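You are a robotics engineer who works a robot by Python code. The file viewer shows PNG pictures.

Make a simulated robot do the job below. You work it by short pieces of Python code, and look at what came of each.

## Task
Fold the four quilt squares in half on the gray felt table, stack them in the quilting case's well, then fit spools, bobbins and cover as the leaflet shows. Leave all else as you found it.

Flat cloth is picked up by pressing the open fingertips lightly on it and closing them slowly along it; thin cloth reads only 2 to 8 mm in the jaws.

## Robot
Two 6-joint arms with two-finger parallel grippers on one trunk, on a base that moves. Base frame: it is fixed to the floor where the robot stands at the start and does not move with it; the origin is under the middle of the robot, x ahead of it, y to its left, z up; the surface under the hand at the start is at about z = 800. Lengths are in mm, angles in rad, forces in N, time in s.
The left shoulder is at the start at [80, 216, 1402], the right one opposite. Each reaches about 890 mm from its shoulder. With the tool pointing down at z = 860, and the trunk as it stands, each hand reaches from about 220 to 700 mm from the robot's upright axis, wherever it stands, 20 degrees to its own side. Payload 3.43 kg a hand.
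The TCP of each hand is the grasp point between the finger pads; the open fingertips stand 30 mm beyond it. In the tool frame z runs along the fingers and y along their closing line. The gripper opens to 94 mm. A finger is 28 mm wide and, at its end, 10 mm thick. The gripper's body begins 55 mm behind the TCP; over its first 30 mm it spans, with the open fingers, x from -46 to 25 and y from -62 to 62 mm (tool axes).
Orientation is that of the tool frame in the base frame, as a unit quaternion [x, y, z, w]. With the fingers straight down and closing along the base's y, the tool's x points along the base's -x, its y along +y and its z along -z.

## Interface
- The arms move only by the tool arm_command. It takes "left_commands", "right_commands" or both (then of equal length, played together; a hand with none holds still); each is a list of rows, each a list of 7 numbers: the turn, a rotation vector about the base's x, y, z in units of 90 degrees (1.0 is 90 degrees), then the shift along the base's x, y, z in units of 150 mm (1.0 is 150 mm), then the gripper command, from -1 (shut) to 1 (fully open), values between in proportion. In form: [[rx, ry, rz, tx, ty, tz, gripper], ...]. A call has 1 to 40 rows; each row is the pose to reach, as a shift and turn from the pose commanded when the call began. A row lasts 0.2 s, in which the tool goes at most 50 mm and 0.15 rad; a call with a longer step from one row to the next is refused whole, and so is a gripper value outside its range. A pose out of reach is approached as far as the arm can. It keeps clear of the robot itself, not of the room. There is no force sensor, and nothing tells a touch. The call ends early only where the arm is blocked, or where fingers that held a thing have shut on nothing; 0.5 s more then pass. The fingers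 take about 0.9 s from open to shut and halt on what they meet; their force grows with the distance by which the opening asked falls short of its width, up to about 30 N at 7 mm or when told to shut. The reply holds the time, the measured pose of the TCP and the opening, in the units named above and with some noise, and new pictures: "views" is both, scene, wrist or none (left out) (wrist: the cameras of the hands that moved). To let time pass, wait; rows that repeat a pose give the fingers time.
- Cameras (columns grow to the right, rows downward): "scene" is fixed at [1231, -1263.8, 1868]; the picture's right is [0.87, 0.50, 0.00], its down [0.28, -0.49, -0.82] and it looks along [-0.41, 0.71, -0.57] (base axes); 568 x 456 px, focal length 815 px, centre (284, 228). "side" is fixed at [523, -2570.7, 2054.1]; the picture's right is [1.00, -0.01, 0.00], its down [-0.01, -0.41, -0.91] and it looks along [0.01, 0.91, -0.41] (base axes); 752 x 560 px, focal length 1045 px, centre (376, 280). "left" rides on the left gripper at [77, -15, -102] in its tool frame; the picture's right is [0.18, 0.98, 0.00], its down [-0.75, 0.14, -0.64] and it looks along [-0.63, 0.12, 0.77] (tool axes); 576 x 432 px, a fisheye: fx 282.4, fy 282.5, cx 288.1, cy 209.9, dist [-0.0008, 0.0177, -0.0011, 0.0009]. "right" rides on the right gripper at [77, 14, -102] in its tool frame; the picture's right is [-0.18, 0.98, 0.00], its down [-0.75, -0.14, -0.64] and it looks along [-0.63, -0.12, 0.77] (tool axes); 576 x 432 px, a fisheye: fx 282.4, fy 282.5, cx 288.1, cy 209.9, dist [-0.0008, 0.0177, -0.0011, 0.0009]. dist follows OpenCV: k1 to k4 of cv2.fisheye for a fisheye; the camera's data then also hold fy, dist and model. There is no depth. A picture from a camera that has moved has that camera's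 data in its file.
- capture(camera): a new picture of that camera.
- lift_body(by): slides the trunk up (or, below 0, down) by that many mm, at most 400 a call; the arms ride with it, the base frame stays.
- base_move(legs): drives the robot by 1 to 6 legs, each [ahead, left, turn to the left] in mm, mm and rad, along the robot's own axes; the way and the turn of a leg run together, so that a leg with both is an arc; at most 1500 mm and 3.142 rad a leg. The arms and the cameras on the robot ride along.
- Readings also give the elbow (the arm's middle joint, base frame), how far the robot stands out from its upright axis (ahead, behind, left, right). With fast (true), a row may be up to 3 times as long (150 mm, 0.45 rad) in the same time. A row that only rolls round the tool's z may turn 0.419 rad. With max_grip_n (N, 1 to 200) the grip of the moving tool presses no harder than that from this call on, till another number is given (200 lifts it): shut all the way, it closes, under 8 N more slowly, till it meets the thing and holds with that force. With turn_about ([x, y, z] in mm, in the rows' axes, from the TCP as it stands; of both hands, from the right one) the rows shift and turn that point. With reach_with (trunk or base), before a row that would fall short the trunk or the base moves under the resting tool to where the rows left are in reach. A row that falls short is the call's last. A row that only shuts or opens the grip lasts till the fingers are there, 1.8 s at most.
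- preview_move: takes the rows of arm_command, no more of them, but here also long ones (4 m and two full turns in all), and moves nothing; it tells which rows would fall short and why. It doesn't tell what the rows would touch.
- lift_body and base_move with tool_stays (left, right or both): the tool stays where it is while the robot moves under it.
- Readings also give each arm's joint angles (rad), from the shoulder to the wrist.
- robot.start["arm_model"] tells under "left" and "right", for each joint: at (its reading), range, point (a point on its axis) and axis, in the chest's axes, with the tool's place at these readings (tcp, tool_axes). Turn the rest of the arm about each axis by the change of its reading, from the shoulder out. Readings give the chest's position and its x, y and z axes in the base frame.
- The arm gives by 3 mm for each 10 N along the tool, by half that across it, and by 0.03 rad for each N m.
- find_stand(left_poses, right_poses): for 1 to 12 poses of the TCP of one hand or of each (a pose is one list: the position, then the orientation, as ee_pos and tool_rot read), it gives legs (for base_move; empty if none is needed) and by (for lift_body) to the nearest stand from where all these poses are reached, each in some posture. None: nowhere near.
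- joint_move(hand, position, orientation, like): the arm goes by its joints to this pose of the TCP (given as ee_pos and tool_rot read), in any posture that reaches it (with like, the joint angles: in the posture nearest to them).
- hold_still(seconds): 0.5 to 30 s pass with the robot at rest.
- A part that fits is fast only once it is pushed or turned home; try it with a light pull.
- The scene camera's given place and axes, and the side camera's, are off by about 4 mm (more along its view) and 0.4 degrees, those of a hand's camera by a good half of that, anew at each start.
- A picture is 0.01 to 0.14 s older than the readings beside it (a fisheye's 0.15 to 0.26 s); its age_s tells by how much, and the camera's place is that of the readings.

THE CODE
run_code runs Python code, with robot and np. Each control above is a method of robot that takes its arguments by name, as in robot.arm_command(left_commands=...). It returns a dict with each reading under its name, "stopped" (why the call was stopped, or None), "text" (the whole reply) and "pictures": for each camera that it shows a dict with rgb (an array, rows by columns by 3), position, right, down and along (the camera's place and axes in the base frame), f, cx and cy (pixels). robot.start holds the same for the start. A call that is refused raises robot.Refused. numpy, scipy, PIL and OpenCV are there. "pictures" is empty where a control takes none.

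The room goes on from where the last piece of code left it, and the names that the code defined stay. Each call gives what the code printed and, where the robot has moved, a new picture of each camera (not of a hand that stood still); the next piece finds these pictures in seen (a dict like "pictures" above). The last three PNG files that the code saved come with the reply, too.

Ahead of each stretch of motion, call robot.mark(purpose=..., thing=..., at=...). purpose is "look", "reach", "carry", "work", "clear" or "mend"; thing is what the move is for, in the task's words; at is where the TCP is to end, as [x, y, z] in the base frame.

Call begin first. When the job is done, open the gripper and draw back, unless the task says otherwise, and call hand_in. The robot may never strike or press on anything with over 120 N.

Request:
begin()

```text
The code runs in /workdir/runs/start0.
time_s: 0.0
left_ee_pos: [613.5, 192.5, 1013.3]
left_tool_rot: [0.001, 1.0, 0.0, 0.0]
left_opening: 94.0
left_joint angles: [-0.044, 0.579, 0.0, 1.422, 0.0, -2.002, 0.042]
left_elbow: [309.0, 206.0, 1119.0]
right_ee_pos: [582.5, -286.3, 974.4]
right_tool_rot: [-0.001, 1.0, 0.0, 0.0]
right_opening: 94.0
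right_joint angles: [0.14, 0.475, 0.0, 1.475, 0.0, -1.95, -0.141]
right_elbow: [277.0, -243.0, 1097.0]
trunk travel left (down, up): [-734.0, 106.0]
robot x, y, heading: [-0.9, -0.9, -0.002]
stands out: [660.0, 330.0, 300.0, 350.0]
chest position: [0.4, 0.0, 1402.2]
chest axes: [[1.0, 0.0, -0.0003], [0.0, 1.0, 0.0], [0.0003, 0.0, 1.0]]
at 0 s; pictures: scene, right, left, side
```

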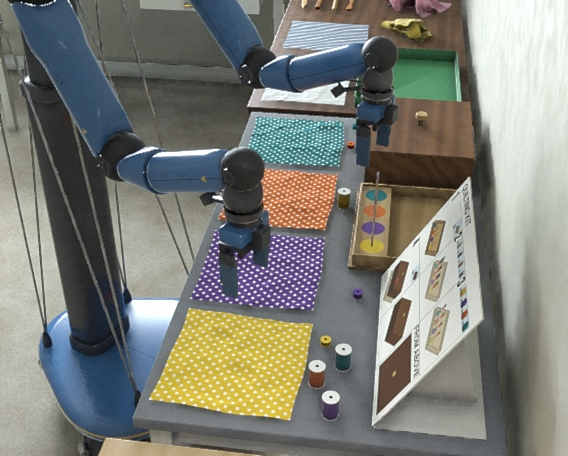

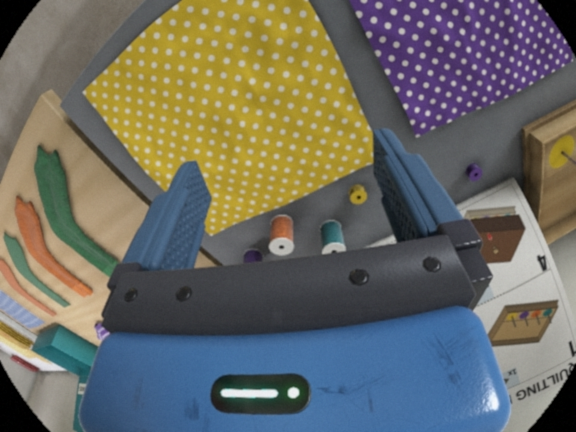

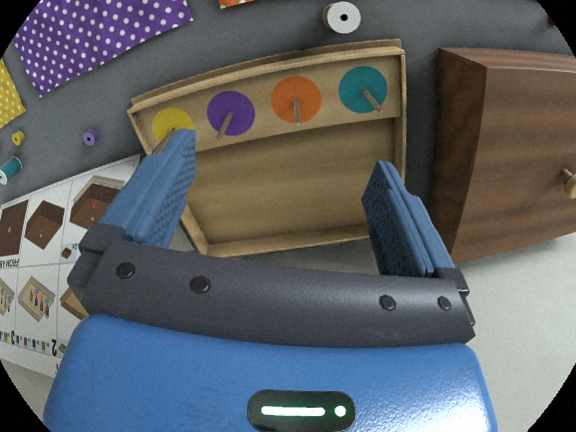

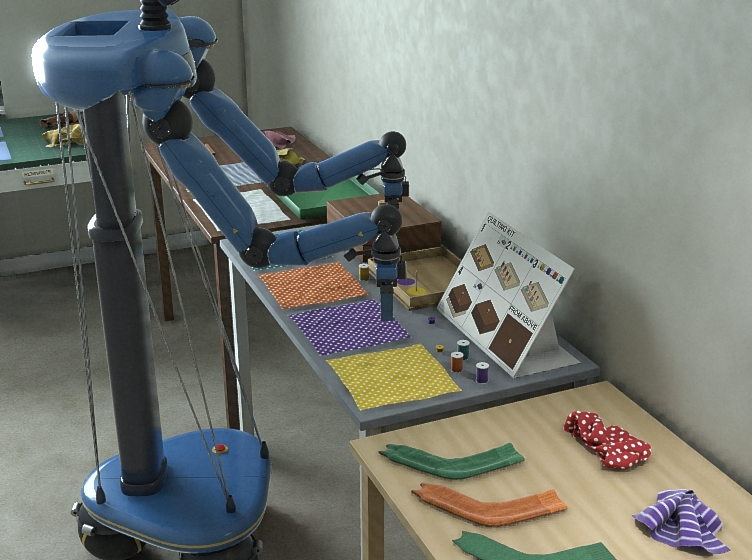

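```python
import numpy as np, cv2, os
from PIL import Image
print(robot.start.keys())
P=robot.start['pictures']
for k,v in P.items():
    print(k,{a:(b if a!='rgb' else b.shape) for a,b in v.items()})
print(robot.start['arm_model'])
print(os.getcwd(), os.listdir('.'))
def up(img,box,s,name):
    x0,y0,x1,y1=box
    c=img[y0:y1,x0:x1]
    c=cv2.resize(c,None,fx=s,fy=s,interpolation=cv2.INTER_CUBIC)
    Image.fromarray(c).save(name)
up(P['scene']['rgb'],(330,160,510,450),4,'a.png')
up(P['side']['rgb'],(420,200,600,390),6,'b.png')
up(P['left']['rgb'],(0,130,160,400),4,'c.png')
```

```text
dict_keys(['stopped', 'text', 'time_s', 'left_ee_pos', 'left_tool_rot', 'left_opening', 'left_joint angles', 'left_elbow', 'right_ee_pos', 'right_tool_rot', 'right_opening', 'right_joint angles', 'right_elbow', 'trunk travel left (down, up)', 'robot x, y, heading', 'stands out', 'chest position', 'chest axes', 'pictures', 'arm_model'])
scene {'position': array([ 1231. , -1263.8,  1868. ]), 'right': array([0.8661, 0.4998, 0.    ]), 'down': array([ 0.2824, -0.4895, -0.825 ]), 'along': array([-0.4123,  0.7146, -0.5651]), 'f': 815.0, 'cx': 284.0, 'cy': 228.0, 'age_s': 0.064, 'rgb': (456, 568, 3)}
right {'position': array([ 505.2, -272.9, 1075.5]), 'right': array([ 0.1804,  0.9836, -0.001 ]), 'down': array([ 0.7545, -0.1377,  0.6417]), 'along': array([ 0.6311, -0.1165, -0.767 ]), 'f': 282.4, 'cx': 288.1, 'cy': 209.9, 'fy': 282.5, 'dist': array([-0.0008,  0.0177, -0.0011,  0.0009]), 'model': 'fisheye', 'age_s': 0.182, 'rgb': (432, 576, 3)}
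left {'position': array([ 537.5,  177.8, 1115.4]), 'right': array([-0.1843,  0.9828, -0.0012]), 'down': array([0.7529, 0.142 , 0.6426]), 'along': array([ 0.6317,  0.1176, -0.7662]), 'f': 282.4, 'cx': 288.1, 'cy': 209.9, 'fy': 282.5, 'dist': array([-0.0008,  0.0177, -0.0011,  0.0009]), 'model': 'fisheye', 'age_s': 0.221, 'rgb': (432, 576, 3)}
side {'position': array([  523. , -2570.7,  2054.1]), 'right': array([ 0.9999, -0.0149,  0.    ]), 'down': array([-0.0062, -0.4131, -0.9106]), 'along': array([ 0.0136,  0.9105, -0.4132]), 'f': 1045.0, 'cx': 376.0, 'cy': 280.0, 'age_s': 0.083, 'rgb': (560, 752, 3)}
{'left': {'at': [-0.04363, 0.57997, 0.0, 1.42227, -0.00052, -2.00119, 0.04206], 'range': [[-1.8675, 1.8675], [-1.15192, 2.16421], [0.0, 0.0], [0.03491, 2.56563], [-2.86234, 2.86234], [-2.00713, 2.00713], [-3.00197, 3.00197]], 'point': [[79.6, 215.7, 102.1], [79.6, 215.7, 0.2], [139.1, 213.1, -90.7], [309.0, 205.7, -282.6], [416.7, 201.0, -273.7], [612.7, 192.4, -183.3], [612.8, 192.5, -253.3]], 'axis': [[-0.0003, 0.0, 1.0], [-0.0435, -0.9991, 0.0], [0.0, 0.0, 0.0], [-0.0435, -0.9991, 0.0], [-0.9074, 0.0395, -0.4185], [-0.0433, -0.9991, -0.0004], [-0.0013, -0.0004, 1.0]], 'slides': [False, False, False, False, False, False, False], 'tcp': [612.9, 192.5, -388.3], 'tool_axes': [[-1.0, 0.0012, -0.0013], [0.0012, 1.0, 0.0004], [0.0013, 0.0004, -1.0]]}, 'right': {'at': [0.13998, 0.47438, 0.0, 1.47463, 0.00035, -1.94971, -0.14224], 'range': [[-1.8675, 1.8675], [-1.15192, 2.16421], [0.0, 0.0], [0.03491, 2.56563], [-2.86234, 2.86234], [-2.00713, 2.00713], [-3.00197, 3.00197]], 'point': [[79.6, -215.6, 102.1], [79.6, -215.6, 0.2], [128.8, -222.5, -96.5], [276.2, -243.3, -305.2], [383.3, -258.4, -302.0], [582.0, -286.3, -222.2], [582.0, -286.3, -292.2]], 'axis': [[0.0003, 0.0, -1.0],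 [-0.1394, -0.9902, 0.0], [0.0, 0.0, 0.0], [-0.1394, -0.9902, 0.0], [0.9201, -0.1296, 0.3696], [-0.1393, -0.9902, -0.0004], [-0.0003, 0.0004, -1.0]], 'slides': [False, False, False, False, False, False, False], 'tcp': [581.9, -286.3, -427.2], 'tool_axes': [[-1.0, -0.0025, 0.0003], [-0.0025, 1.0, 0.0004], [-0.0003, 0.0004, -1.0]]}}
/workdir/runs/start0 ['now.json', '.link', '.new', '.mark', '.shown', 'printed.txt', 'pics']
at 0 s; pictures: a.png, b.png, c.png
```

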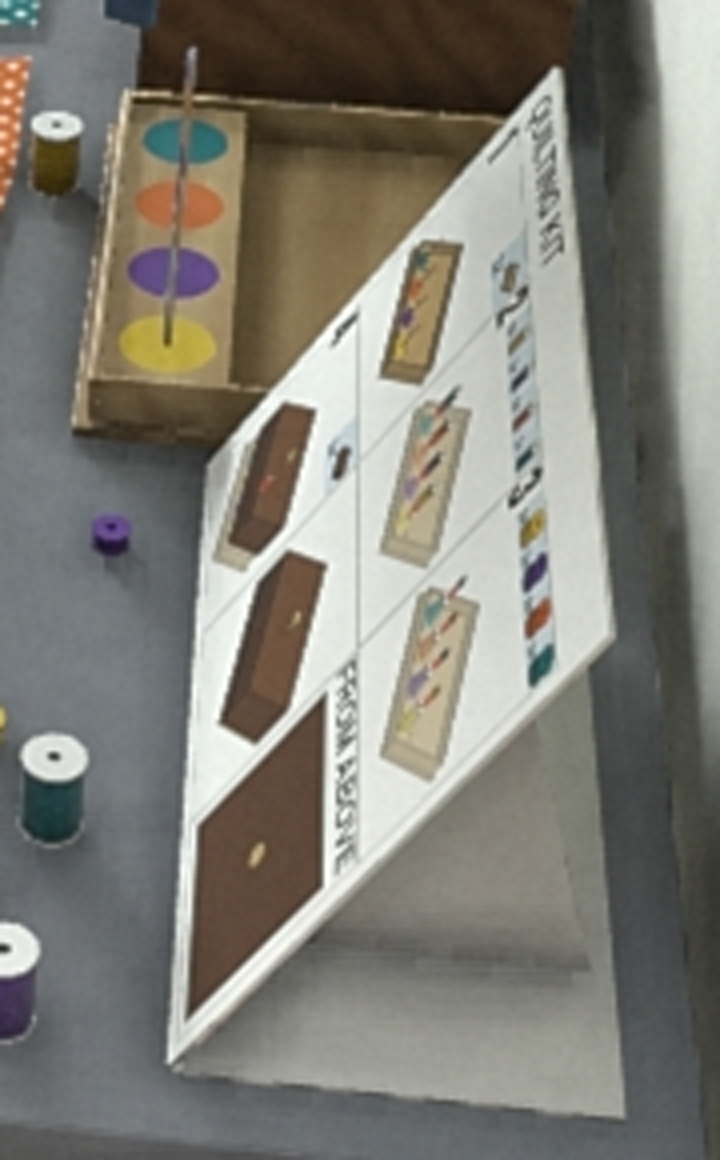

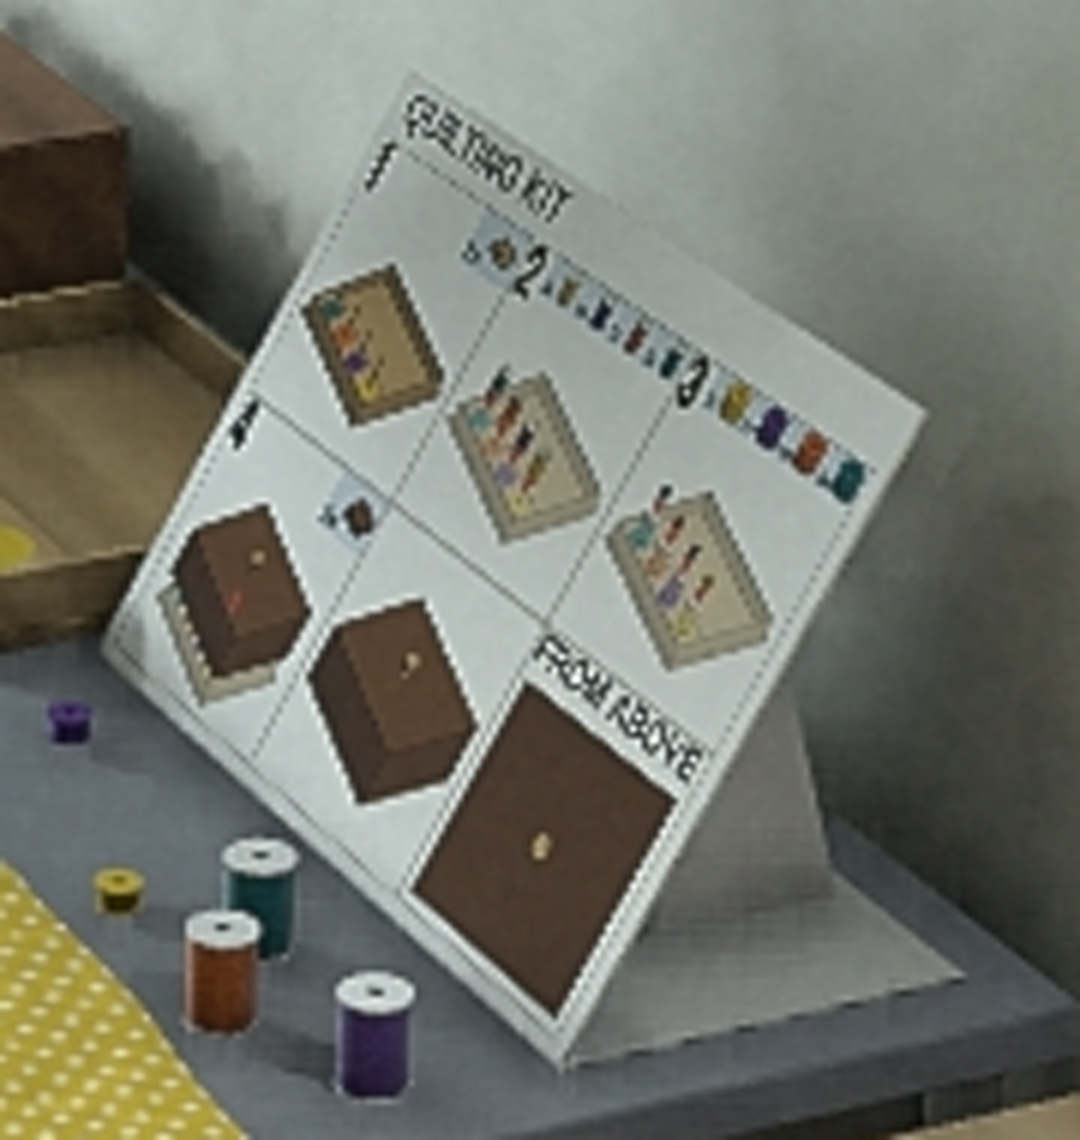

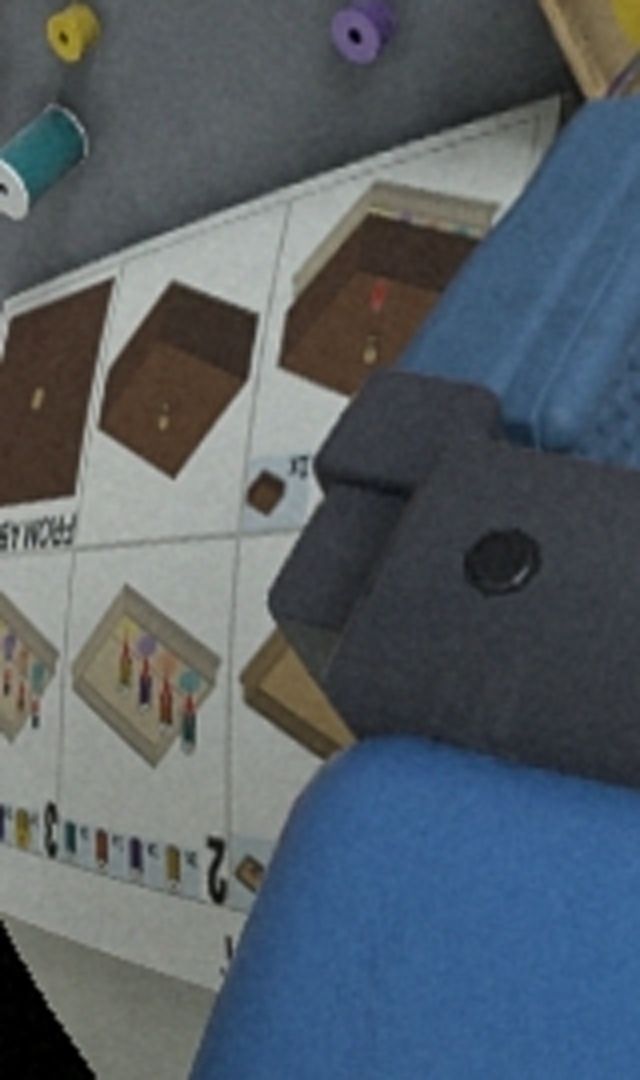

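```python
from scipy.spatial.transform import Rotation as Rot
def proj(c,X):
    X=np.asarray(X,float); d=X-c['position']
    x=d@c['right'];y=d@c['down'];z=d@c['along']
    if c.get('model')=='fisheye':
        r=np.hypot(x,y)+1e-9; th=np.arctan2(r,z);k=c['dist']
        td=th*(1+k[0]*th**2+k[1]*th**4+k[2]*th**6+k[3]*th**8)
        return np.stack([c['cx']+c['f']*td*x/r,c['cy']+c['fy']*td*y/r],-1)
    return np.stack([c['cx']+c['f']*x/z,c['cy']+c['f']*y/z],-1)
def ray(c,uv):
    uv=np.asarray(uv,float)
    a=(uv[...,0]-c['cx'])/c['f'];b=(uv[...,1]-c['cy'])/c.get('fy',c['f'])
    if c.get('model')=='fisheye':
        td=np.hypot(a,b)+1e-12;th=td.copy();k=c['dist']
        for i in range(12):
            th=td/(1+k[0]*th**2+k[1]*th**4+k[2]*th**6+k[3]*th**8)
        v=np.stack([np.sin(th)*a/td,np.sin(th)*b/td,np.cos(th)],-1)
    else:
        v=np.stack([a,b,np.ones_like(a)],-1)
    d=v@np.stack([c['right'],c['down'],c['along']])
    return d/np.linalg.norm(d,axis=-1,keepdims=True)
def onz(c,uv,z):
    d=ray(c,uv);t=(z-c['position'][2])/d[...,2]
    return c['position']+d*t[...,None]
def tri(obs):
    A=np.zeros((3,3));b=np.zeros(3)
    for c,uv in obs:
        d=ray(c,uv);M=np.eye(3)-np.outer(d,d);A+=M;b+=M@c['position']
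    X=np.linalg.solve(A,b)
    return X,[np.round(proj(c,X)-uv,1) for c,uv in obs]
def ortho(c,xr,yr,z,s=1.0,grid=50):
    # image: up = +x, left = +y
    xs=np.arange(xr[1],xr[0],-1/s);ys=np.arange(yr[1],yr[0],-1/s)
    Y,X=np.meshgrid(ys,xs)
    uv=proj(c,np.stack([X,Y,np.full_like(X,z)],-1)).astype(np.float32)
    im=cv2.remap(c['rgb'],uv[...,0],uv[...,1],cv2.INTER_CUBIC)
    im=np.ascontiguousarray(im)
    if grid:
        for x in np.arange(np.ceil(xr[0]/grid)*grid,xr[1],grid):
            r=int(round((xr[1]-x)*s));cv2.line(im,(0,r),(12,r),(255,0,0),1);cv2.putText(im,str(int(x)),(14,r+4),0,0.4,(255,0,0),1)
            for y in np.arange(np.ceil(yr[0]/grid)*grid,yr[1],grid):
                cc=int(round((yr[1]-y)*s));cv2.drawMarker(im,(cc,r),(255,0,0),cv2.MARKER_CROSS,5,1)
        for y in np.arange(np.ceil(yr[0]/grid)*grid,yr[1],grid):
            cc=int(round((yr[1]-y)*s));cv2.putText(im,str(int(y)),(cc-14,12),0,0.4,(255,0,0),1)
    return im
def cap(name,n=1):
    ims=[]
    for i in range(n):
        r=robot.capture(camera=name)
        c=r['pictures'][name];ims.append(c['rgb'].astype(np.float32))
    c=dict(c);c['rgb']=np.clip(np.mean(ims,0)+.5,0,255).astype(np.uint8)
    return c
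def save(im,n): Image.fromarray(im).save(n)
S0={k:cap(k,6) for k in ['scene','side','left','right']}
save(ortho(S0['scene'],(250,950),(-550,750),800,1.1),'a.png')
save(ortho(S0['side'],(250,950),(-550,750),800,1.1),'b.png')
save(ortho(S0['left'],(250,950),(-550,750),800,1.1),'c.png')
```

```text
at 0 s; pictures: a.png, b.png, c.png
```

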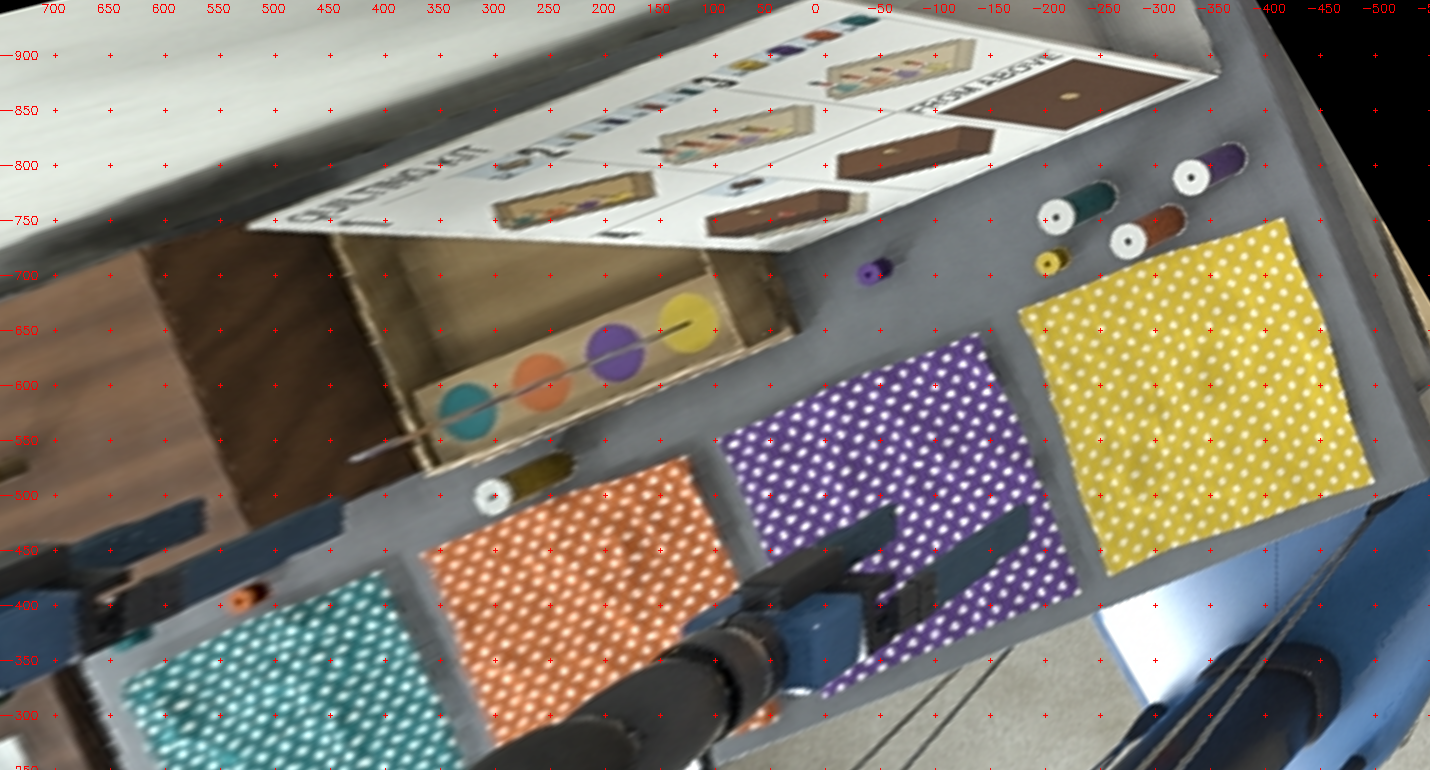

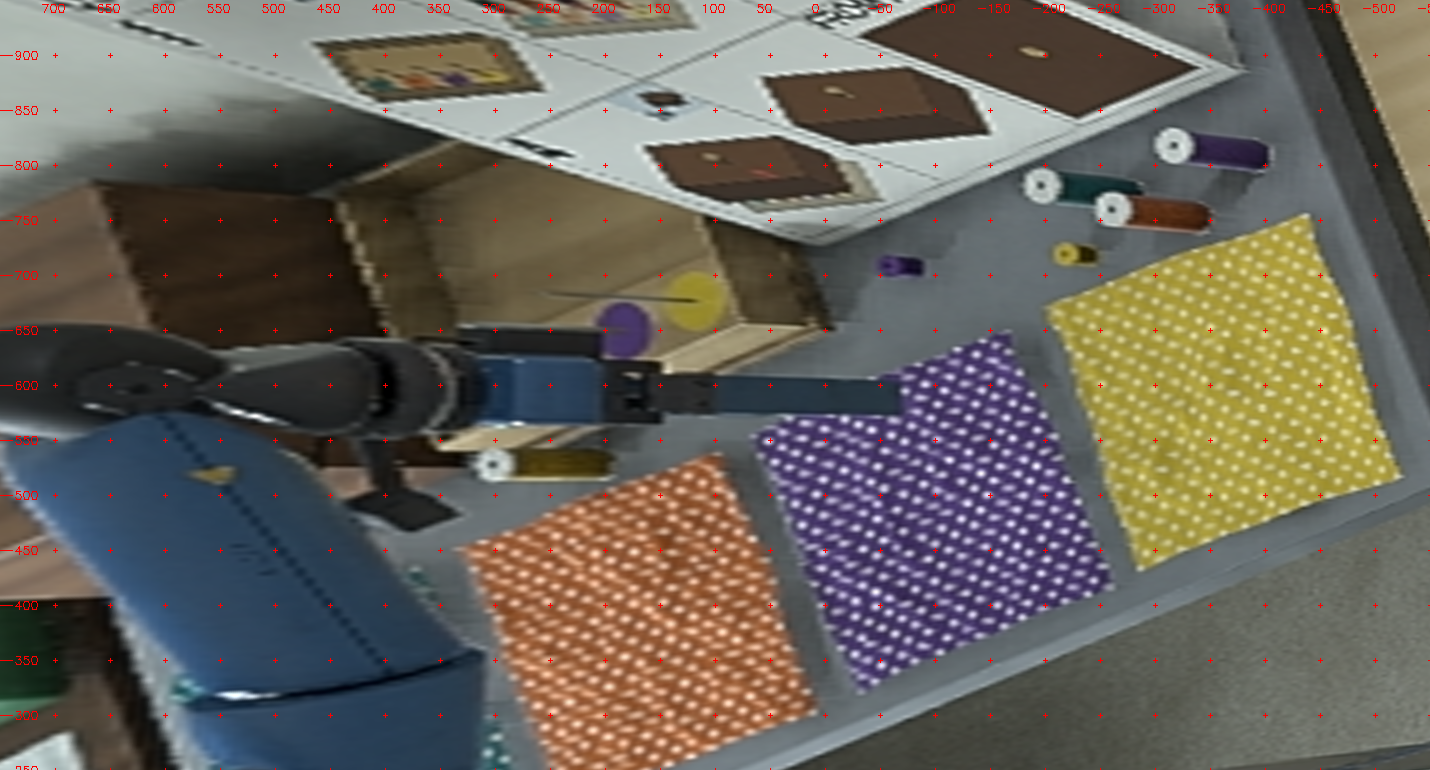

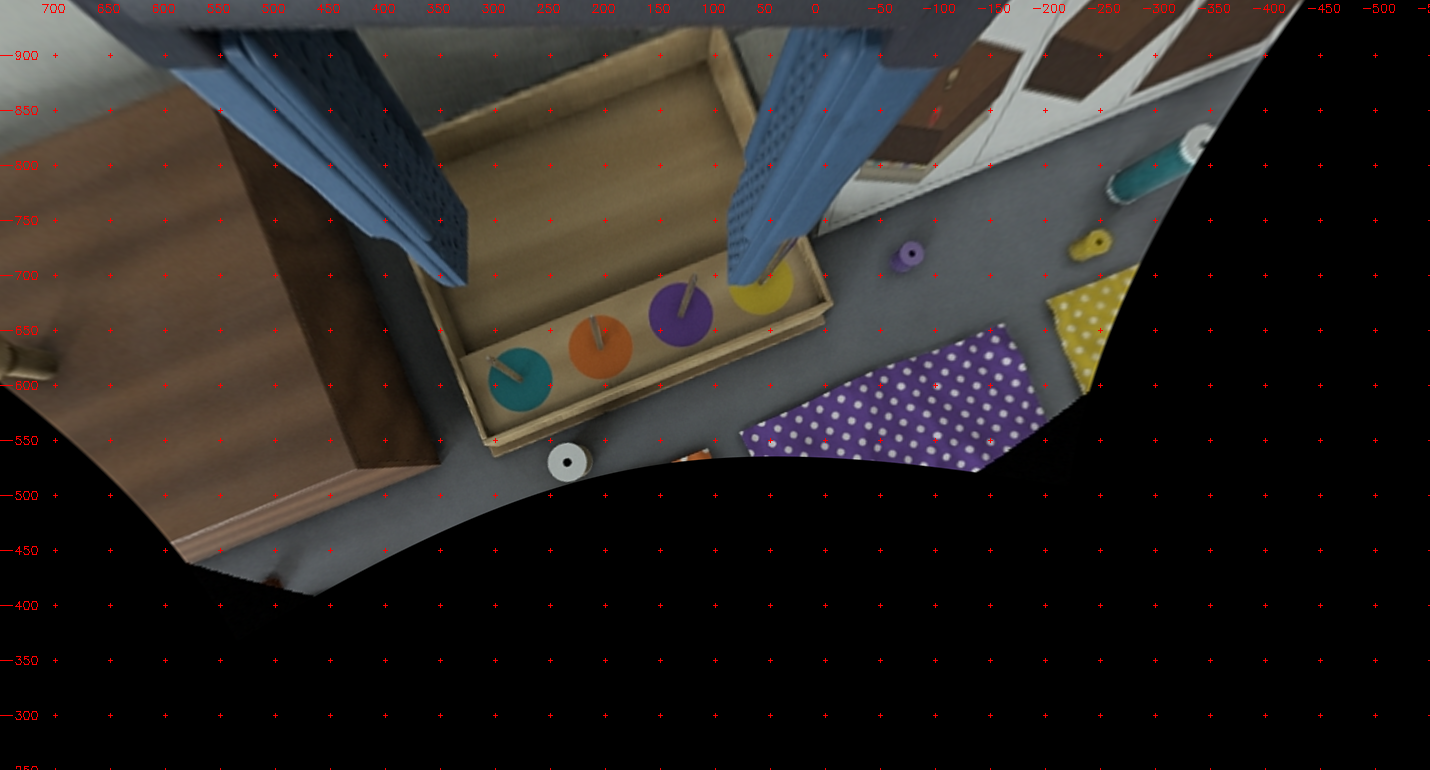

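```python
def upg(img,box,s,name,step=10):
    x0,y0,x1,y1=box
    c=np.ascontiguousarray(img[y0:y1,x0:x1])
    c=cv2.resize(c,None,fx=s,fy=s,interpolation=cv2.INTER_CUBIC)
    for x in range((x0+step-1)//step*step,x1,step):
        X=int(round((x-x0+.5)*s-.5));cv2.line(c,(X,0),(X,6),(255,0,0),1)
        if x%(2*step)==0: cv2.putText(c,str(x),(X-12,18),0,0.4,(255,0,0),1)
        for y in range((y0+step-1)//step*step,y1,step):
            Y=int(round((y-y0+.5)*s-.5));c[max(Y-1,0):Y+1,max(X-1,0):X+1]=(255,0,0)
    for y in range((y0+step-1)//step*step,y1,step):
        Y=int(round((y-y0+.5)*s-.5));cv2.line(c,(0,Y),(6,Y),(255,0,0),1)
        if y%(2*step)==0: cv2.putText(c,str(y),(8,Y+4),0,0.4,(255,0,0),1)
    if name: save(c,name)
    return c
upg(S0['scene']['rgb'],(130,90,490,450),3.5,'a.png')
upg(S0['side']['rgb'],(230,190,610,430),3.5,'b.png')
upg(S0['right']['rgb'],(60,0,576,280),2.8,'c.png')
```

```text
at 0 s; pictures: a.png, b.png, c.png
```

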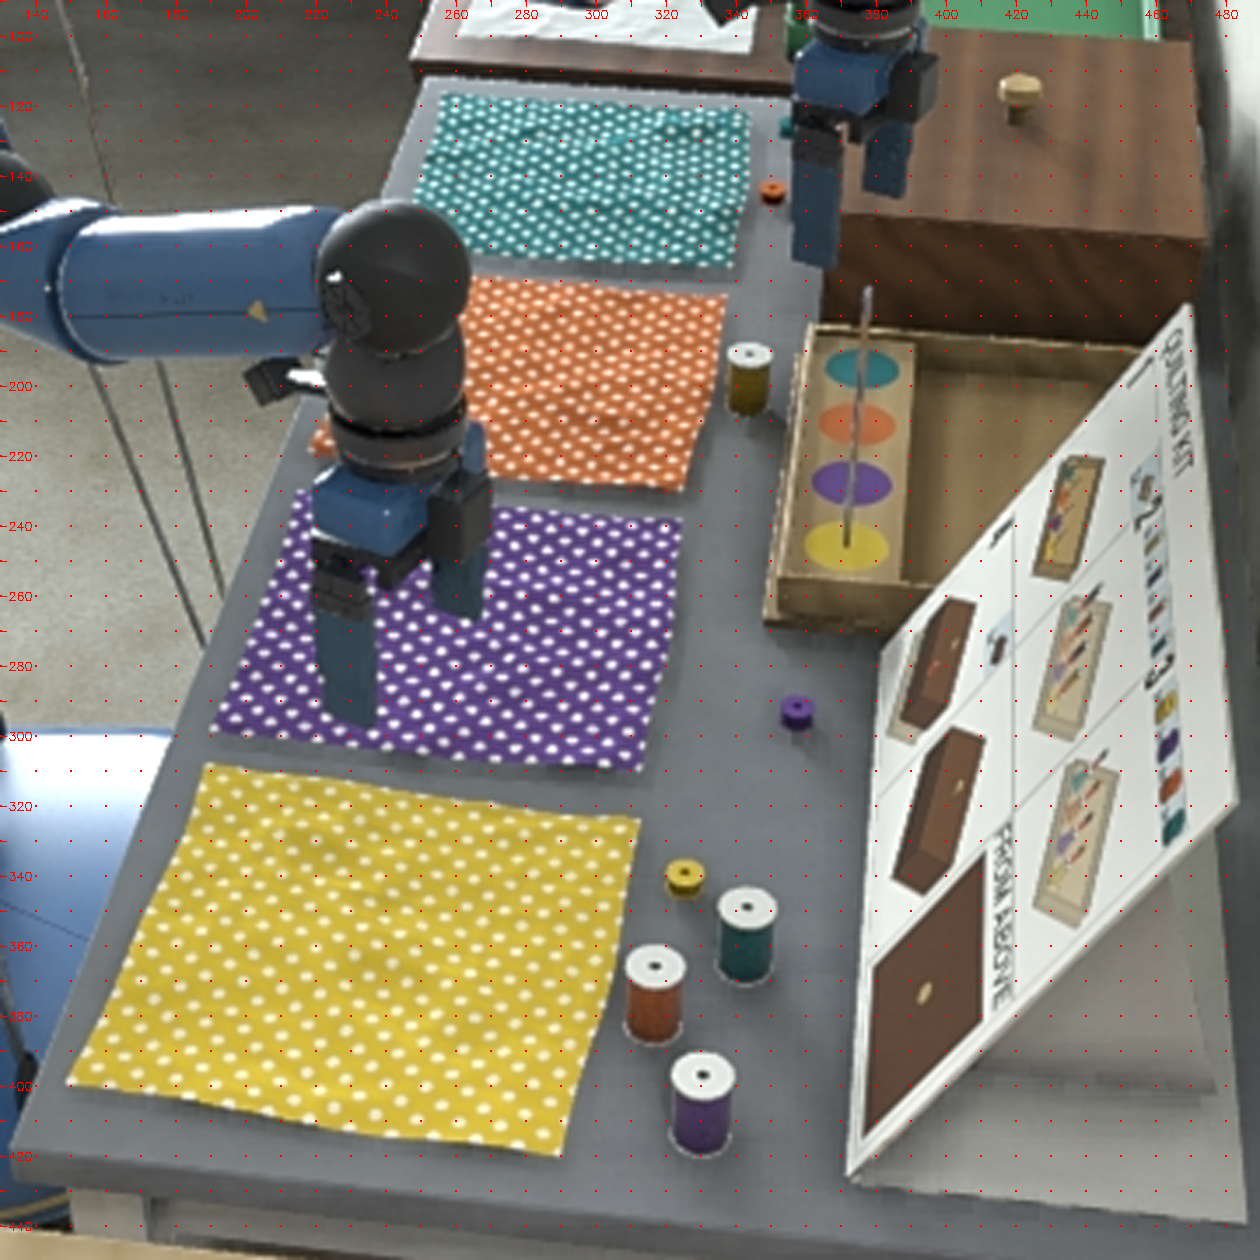

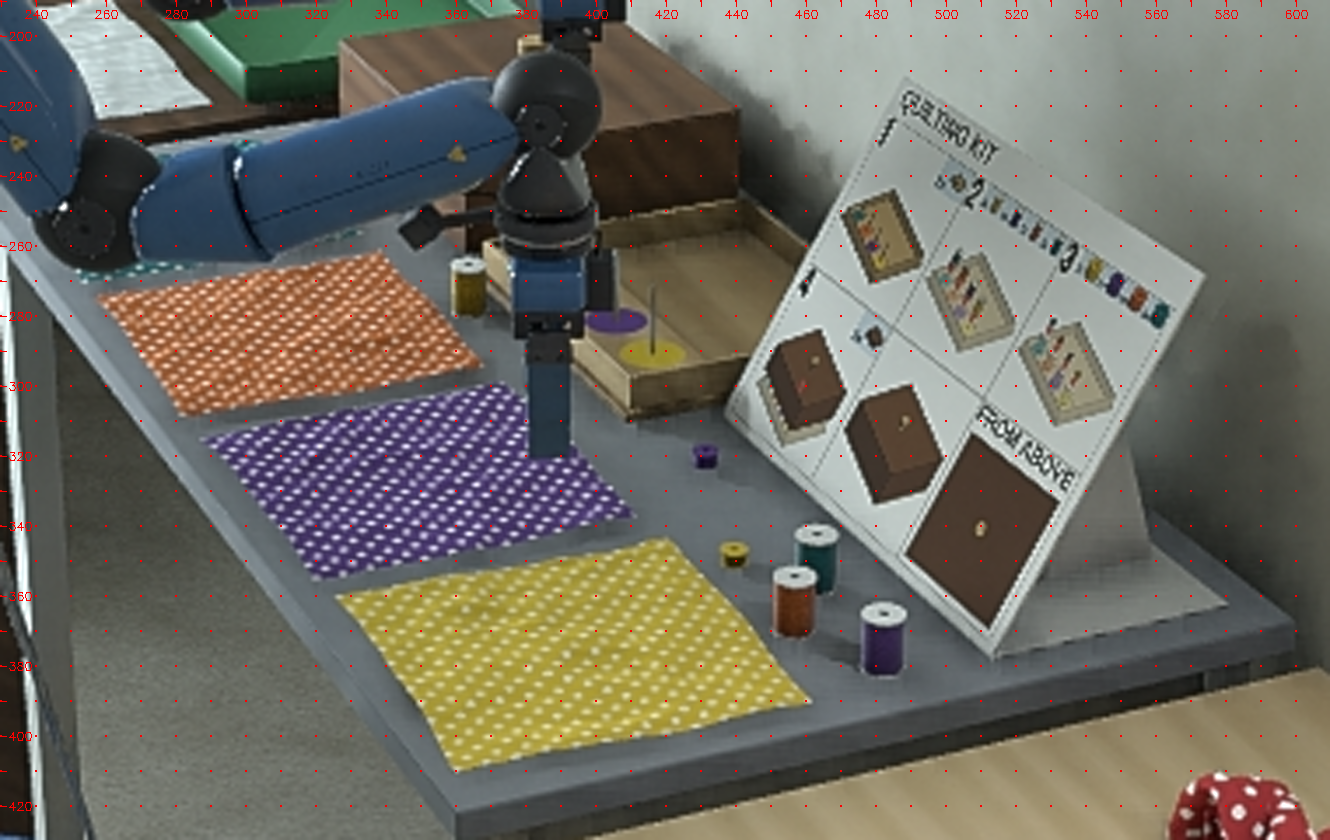

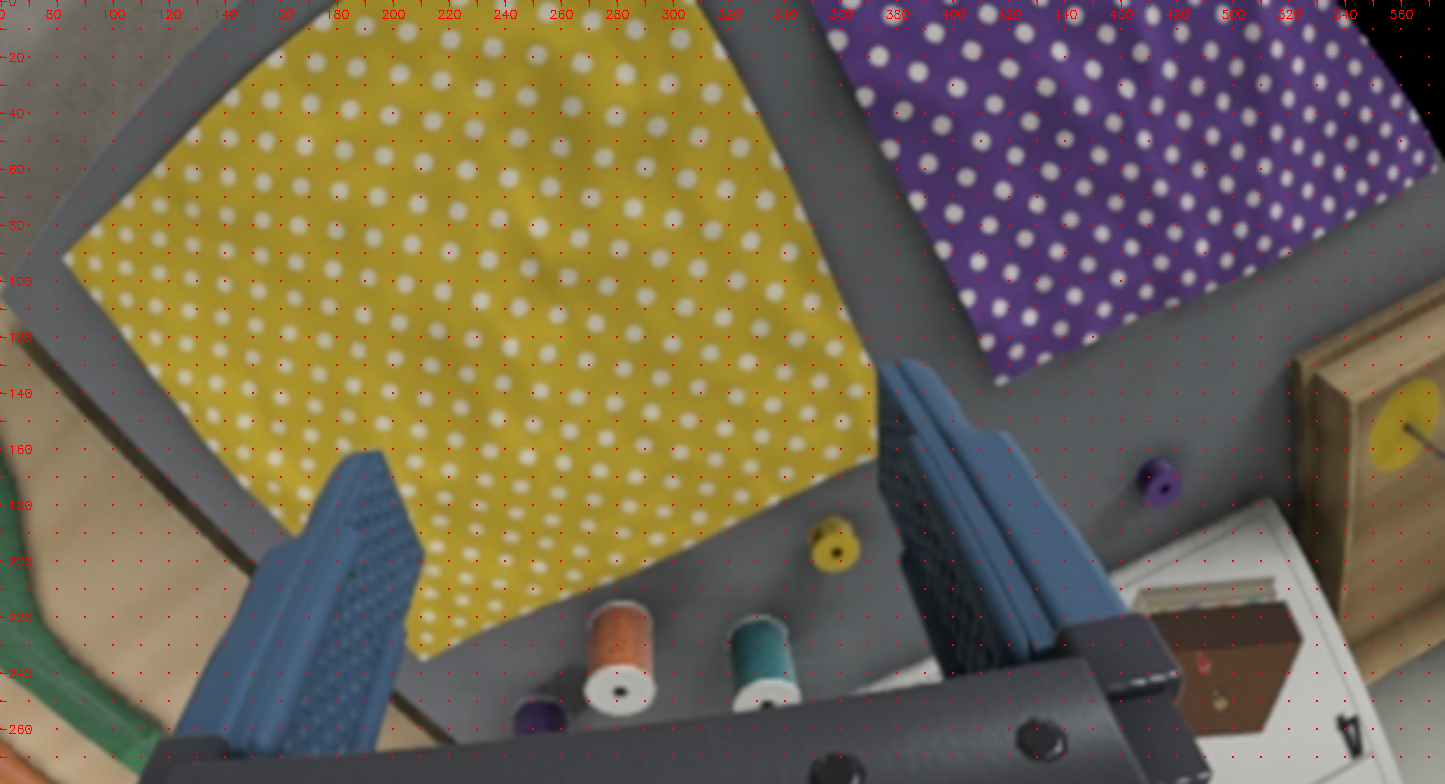

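```python
upg(S0['left']['rgb'],(0,0,290,200),5,'a.png')
upg(S0['left']['rgb'],(280,0,576,280),4.5,'b.png')
```

```text
at 0 s; pictures: a.png, b.png
```

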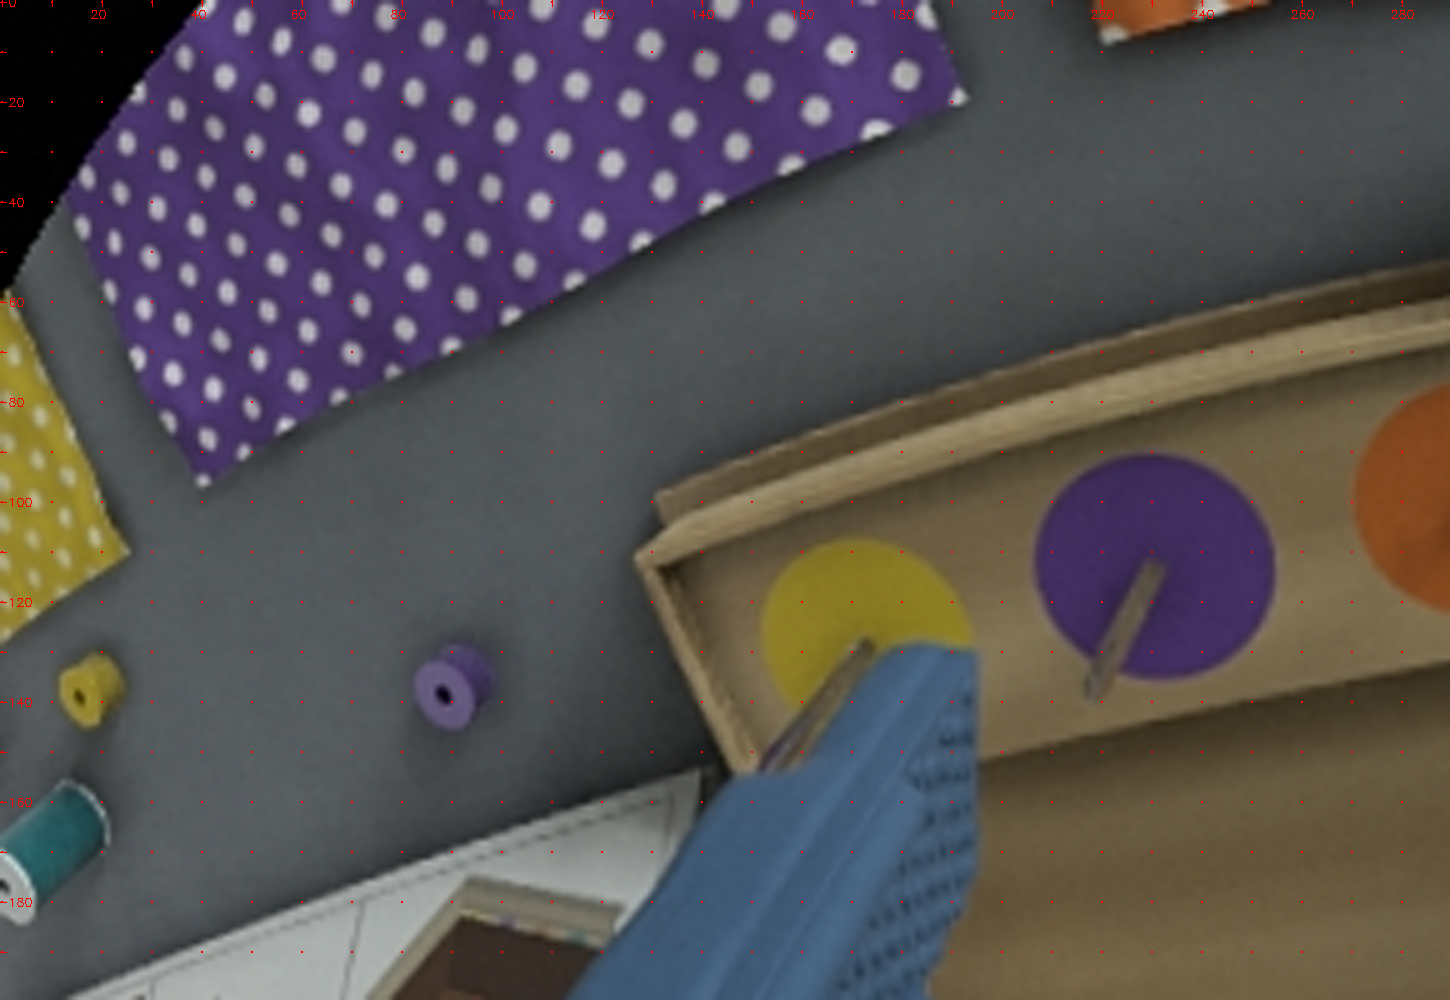

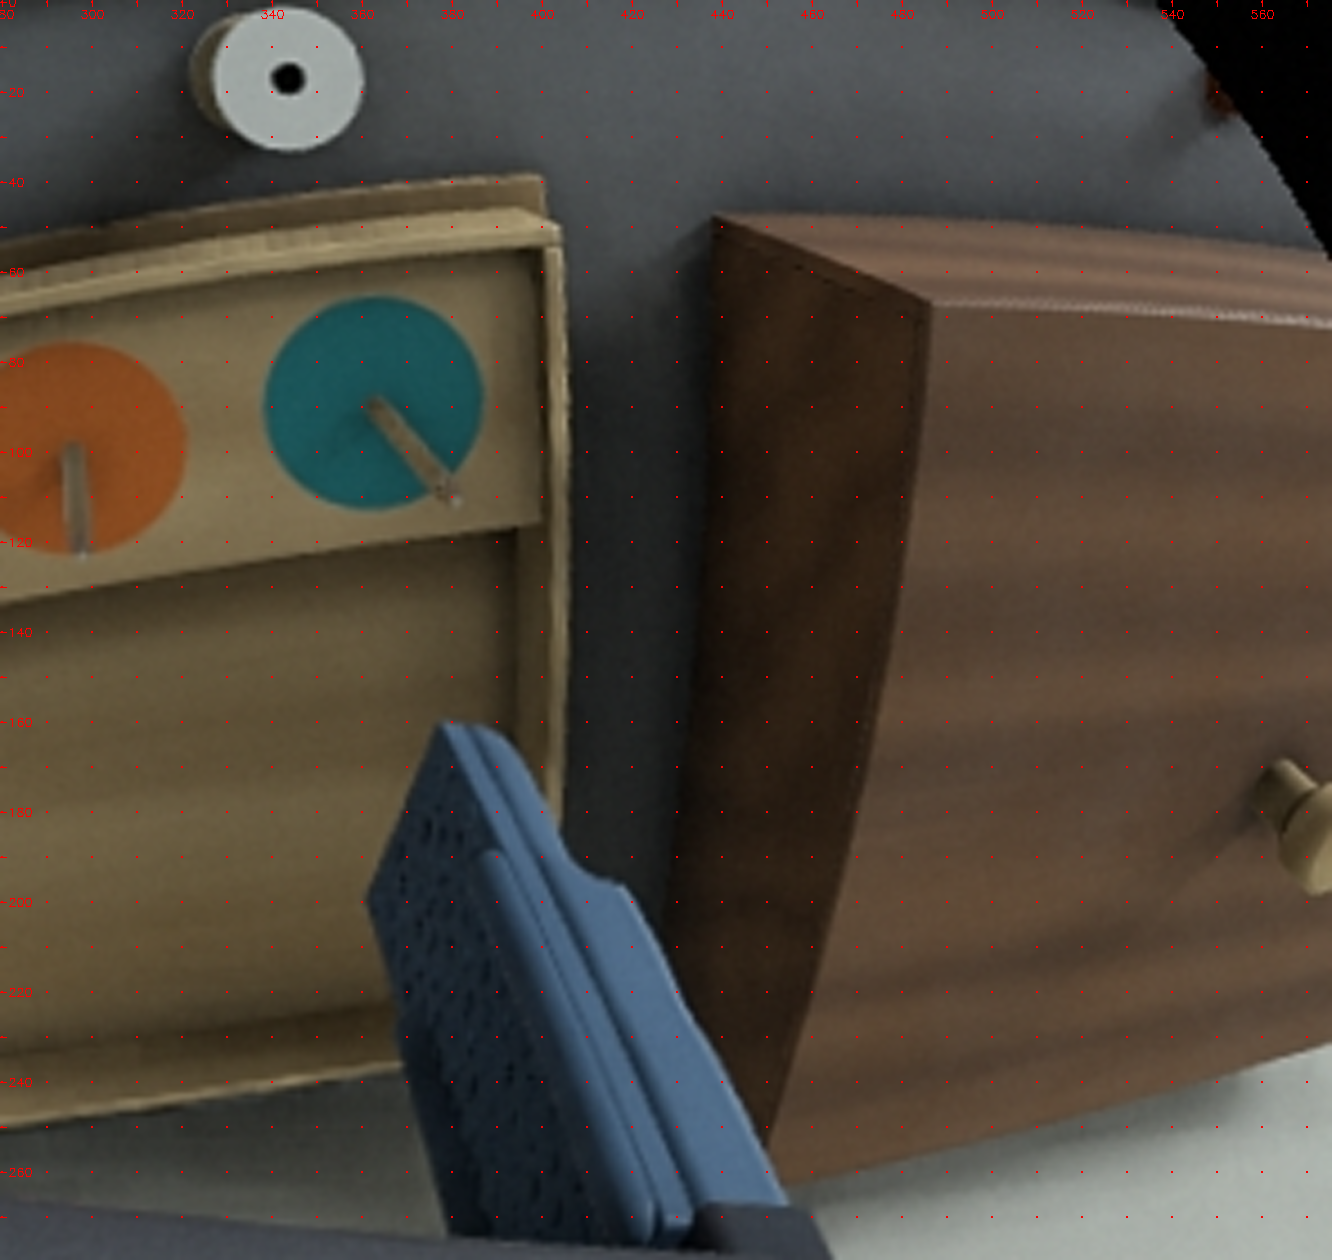

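```python
from scipy.optimize import least_squares
def cv(p,s,x0,y0): return np.array([(p[0]+.5)/s-.5+x0,(p[1]+.5)/s-.5+y0])
sc={'Ynr':(66,1083),'Yfr':(560,1156),'Yfl':(640,820),'Ynl':(207,763),'Pnr':(210,732),'Pfr':(641,770),'Pfl':(683,518),'Pnl':(298,488),
'Onr':(308,452),'Ofr':(683,490),'Ofl':(727,295),'sP':(703,1075),'sO':(655,966),'sT':(747,907),'sY':(749,354),'bY':(685,873),'bP':(797,706),
'pY':(847,546),'pT':(862,369),'pO':(857,424),'pP':(852,483),'tT':(868,287),'L1':(1187,304),'L2':(1237,803),'Cfr':(1204,237)}
sd={'Ynr':(457,771),'Yfr':(812,702),'Yfl':(667,538),'Ynl':(336,596),'Pnr':(316,581),'Pfr':(636,516),'Pfl':(505,382),'Pnl':(200,439),
'Onr':(183,417),'Ofr':(483,366),'Ofl':(381,253),'sP':(884,613),'sO':(795,576),'sT':(817,534),'sY':(468,263),'bY':(734,549),'bP':(706,450),
'pY':(652,354),'pP':(616,321),'L1':(905,77),'L2':(1206,276),'Cfr':(739,108)}
rt={'Ynr':(63,259),'Yfr':(422,661),'Pfr':(1000,385),'bY':(837,552),'bP':(1165,489),'sO':(620,691),'sT':(767,705),'pY':(1407,427)}
l1={'Pfr':(203,488),'Pfl':(967,98),'Yfl':(129,551),'Ofr':(1104,44),'bY':(79,696),'bP':(443,694),'sT':(3,885),'pY':(868,645),'pP':(1155,566)}
l2={'sY':(288,78),'pO':(73,447),'pT':(373,402),'tT':(457,501)}
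OBS=[]
for k,p in sc.items(): OBS.append(('scene',k,cv(p,3.5,130,90)))
for k,p in sd.items(): OBS.append(('side',k,cv(p,3.5,230,190)))
for k,p in rt.items(): OBS.append(('right',k,cv(p,2.8,60,0)))
for k,p in l1.items(): OBS.append(('left',k,cv(p,5,0,0)))
for k,p in l2.items(): OBS.append(('left',k,cv(p,4.5,280,0)))
names=sorted({o[1] for o in OBS});cams=['scene','side','left','right']
def adj(c,p):
    # p: shift in camera axes (mm), rot in camera axes (deg)
    B=np.stack([c['right'],c['down'],c['along']],1)
    B2=B@Rot.from_rotvec(np.radians(p[3:6])).as_matrix()
    d=dict(c);d['position']=c['position']+B@p[:3];d['right'],d['down'],d['along']=B2.T
    return d
X0=np.array([tri([(S0[c],uv) for c,k,uv in OBS if k==n])[0] for n in names])
sig={'scene':[3,3,6,.3,.3,.3],'side':[3,3,6,.3,.3,.3],'left':[1.5,1.5,2,.18,.18,.18],'right':[1.5,1.5,2,.18,.18,.18]}
def res(v):
    C={c:adj(S0[c],v[6*i:6*i+6]) for i,c in enumerate(cams)};X=v[24:].reshape(-1,3)
    r=[(proj(C[c],X[names.index(k)])-uv)/0.5 for c,k,uv in OBS]
    return np.concatenate(r+[v[6*i:6*i+6]/np.array(sig[c]) for i,c in enumerate(cams)])
sol=least_squares(res,np.r_[np.zeros(24),X0.ravel()],loss='soft_l1')
CAL={c:sol.x[6*i:6*i+6] for i,c in enumerate(cams)}
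print({c:np.round(p,2) for c,p in CAL.items()})
PT={n:x for n,x in zip(names,sol.x[24:].reshape(-1,3))}
for n in names: print(n,np.round(PT[n],1),np.round(X0[names.index(n)],1))
print(np.abs(res(sol.x)).max(), np.std(res(sol.x)))
```

```text
{'scene': array([-1.5 ,  1.64, -6.29, -0.14, -0.09, -0.13]), 'side': array([ 0.2 , -0.98,  1.7 ,  0.19,  0.02,  0.22]), 'left': array([ 0.01, -1.99,  1.12,  0.04,  0.08,  0.04]), 'right': array([ 0.57,  1.7 , -1.2 , -0.1 ,  0.04,  0.04])}
Cfr [769.7 437.  900.5] [767.3 465.2 884.4]
L1 [ 866.4   67.3 1067.2] [ 865.    87.9 1054.9]
L2 [1025.5 -317.6 1066.2] [1025.4 -302.7 1055.6]
Ofl [454.  344.6 806.1] [448.6 370.3 789.4]
Ofr [541.7 109.2 805.8] [541.7 110.2 802.4]
Onr [303.9  22.9 805. ] [297.5  43.2 789.9]
Pfl [555.7  81.1 805. ] [557.1  81.6 802.2]
Pfr [ 652.6 -152.4  804.5] [ 652.6 -152.8  802.9]
Pnl [319.4 -12.2 802.4] [313.2   7.6 787.5]
Pnr [ 417.1 -247.8  803.3] [ 412.1 -231.4  789.4]
Yfl [ 672.6 -191.2  805.1] [ 673.2 -191.6  804.4]
Yfr [ 757.4 -429.7  805.4] [ 756.7 -427.8  802. ]
Ynl [ 432.2 -271.9  803.8] [ 427.3 -255.9  790.1]
Ynr [ 517.6 -512.2  804.4] [ 516.8 -509.9  801.3]
bP [708.9 -65.1 813.8] [709.3 -65.2 812.2]
bY [ 718.9 -225.7  813.7] [ 719.1 -226.   812.5]
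pO [622.3 201.8 831.4] [623.9 202.4 837.8]
pP [648.6 137.1 831.7] [649.7 137.9 829. ]
pT [596.3 266.4 831.1] [598.2 266.1 837.7]
pY [675.2  72.5 831.9] [675.7  73.  829.4]
sO [ 753.5 -326.4  845. ] [ 753.2 -324.6  841.7]
sP [ 809.7 -381.1  845.5] [ 807.9 -366.9  833. ]
sT [ 774.6 -264.   845.3] [ 774.7 -264.1  844.3]
sY [529.9 226.4 844.8] [529.6 229.6 839.8]
tT [596.6 267.1 896.1] [598.2 266.8 901.7]
1.509017344012591 0.3396686359871605
at 0 s; pictures: none, as the robot has not moved
```

```python
A=np.radians(21.0)
RT=Rot.from_rotvec([0,0,A]).as_matrix()
def T2B(p): return np.asarray(p,float)@RT.T
def B2T(p): return np.asarray(p,float)@RT
def cal(name,c): return adj(c,CAL[name])
def inT(c):
    d=dict(c)
    for k in ['position','right','down','along']: d[k]=B2T(c[k])
    return d
def TC(name,c): return inT(cal(name,c))
C0={k:TC(k,S0[k]) for k in S0}
for n in names: print(n,np.round(B2T(PT[n]),1))
save(ortho(C0['scene'],(200,950),(-800,620),803,1.05),'a.png')
save(ortho(C0['left'],(500,1000),(-350,500),832,1.6),'b.png')
```

```text
Cfr [875.2 132.2 900.5]
L1 [ 832.9 -247.7 1067.2]
L2 [ 843.6 -664.  1066.2]
Ofl [547.4 159.  806.1]
Ofr [544.8 -92.2 805.8]
Onr [291.9 -87.5 805. ]
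Pfl [ 547.9 -123.4  805. ]
Pfr [ 554.6 -376.2  804.5]
Pnl [ 293.8 -125.9  802.4]
Pnr [ 300.6 -380.8  803.3]
Yfl [ 559.4 -419.5  805.1]
Yfr [ 553.1 -672.6  805.4]
Ynl [ 306.1 -408.7  803.8]
Ynr [ 299.7 -663.7  804.4]
bP [ 638.5 -314.8  813.8]
bY [ 590.3 -468.3  813.7]
pO [653.3 -34.6 831.4]
pP [ 654.7 -104.4  831.7]
pT [652.1  35.  831.1]
pY [ 656.4 -174.3  831.9]
sO [ 586.5 -574.8  845. ]
sP [ 619.3 -645.9  845.5]
sT [ 628.6 -524.   845.3]
sY [575.8  21.5 844.8]
tT [652.6  35.5 896.1]
at 0 s; pictures: a.png, b.png
```

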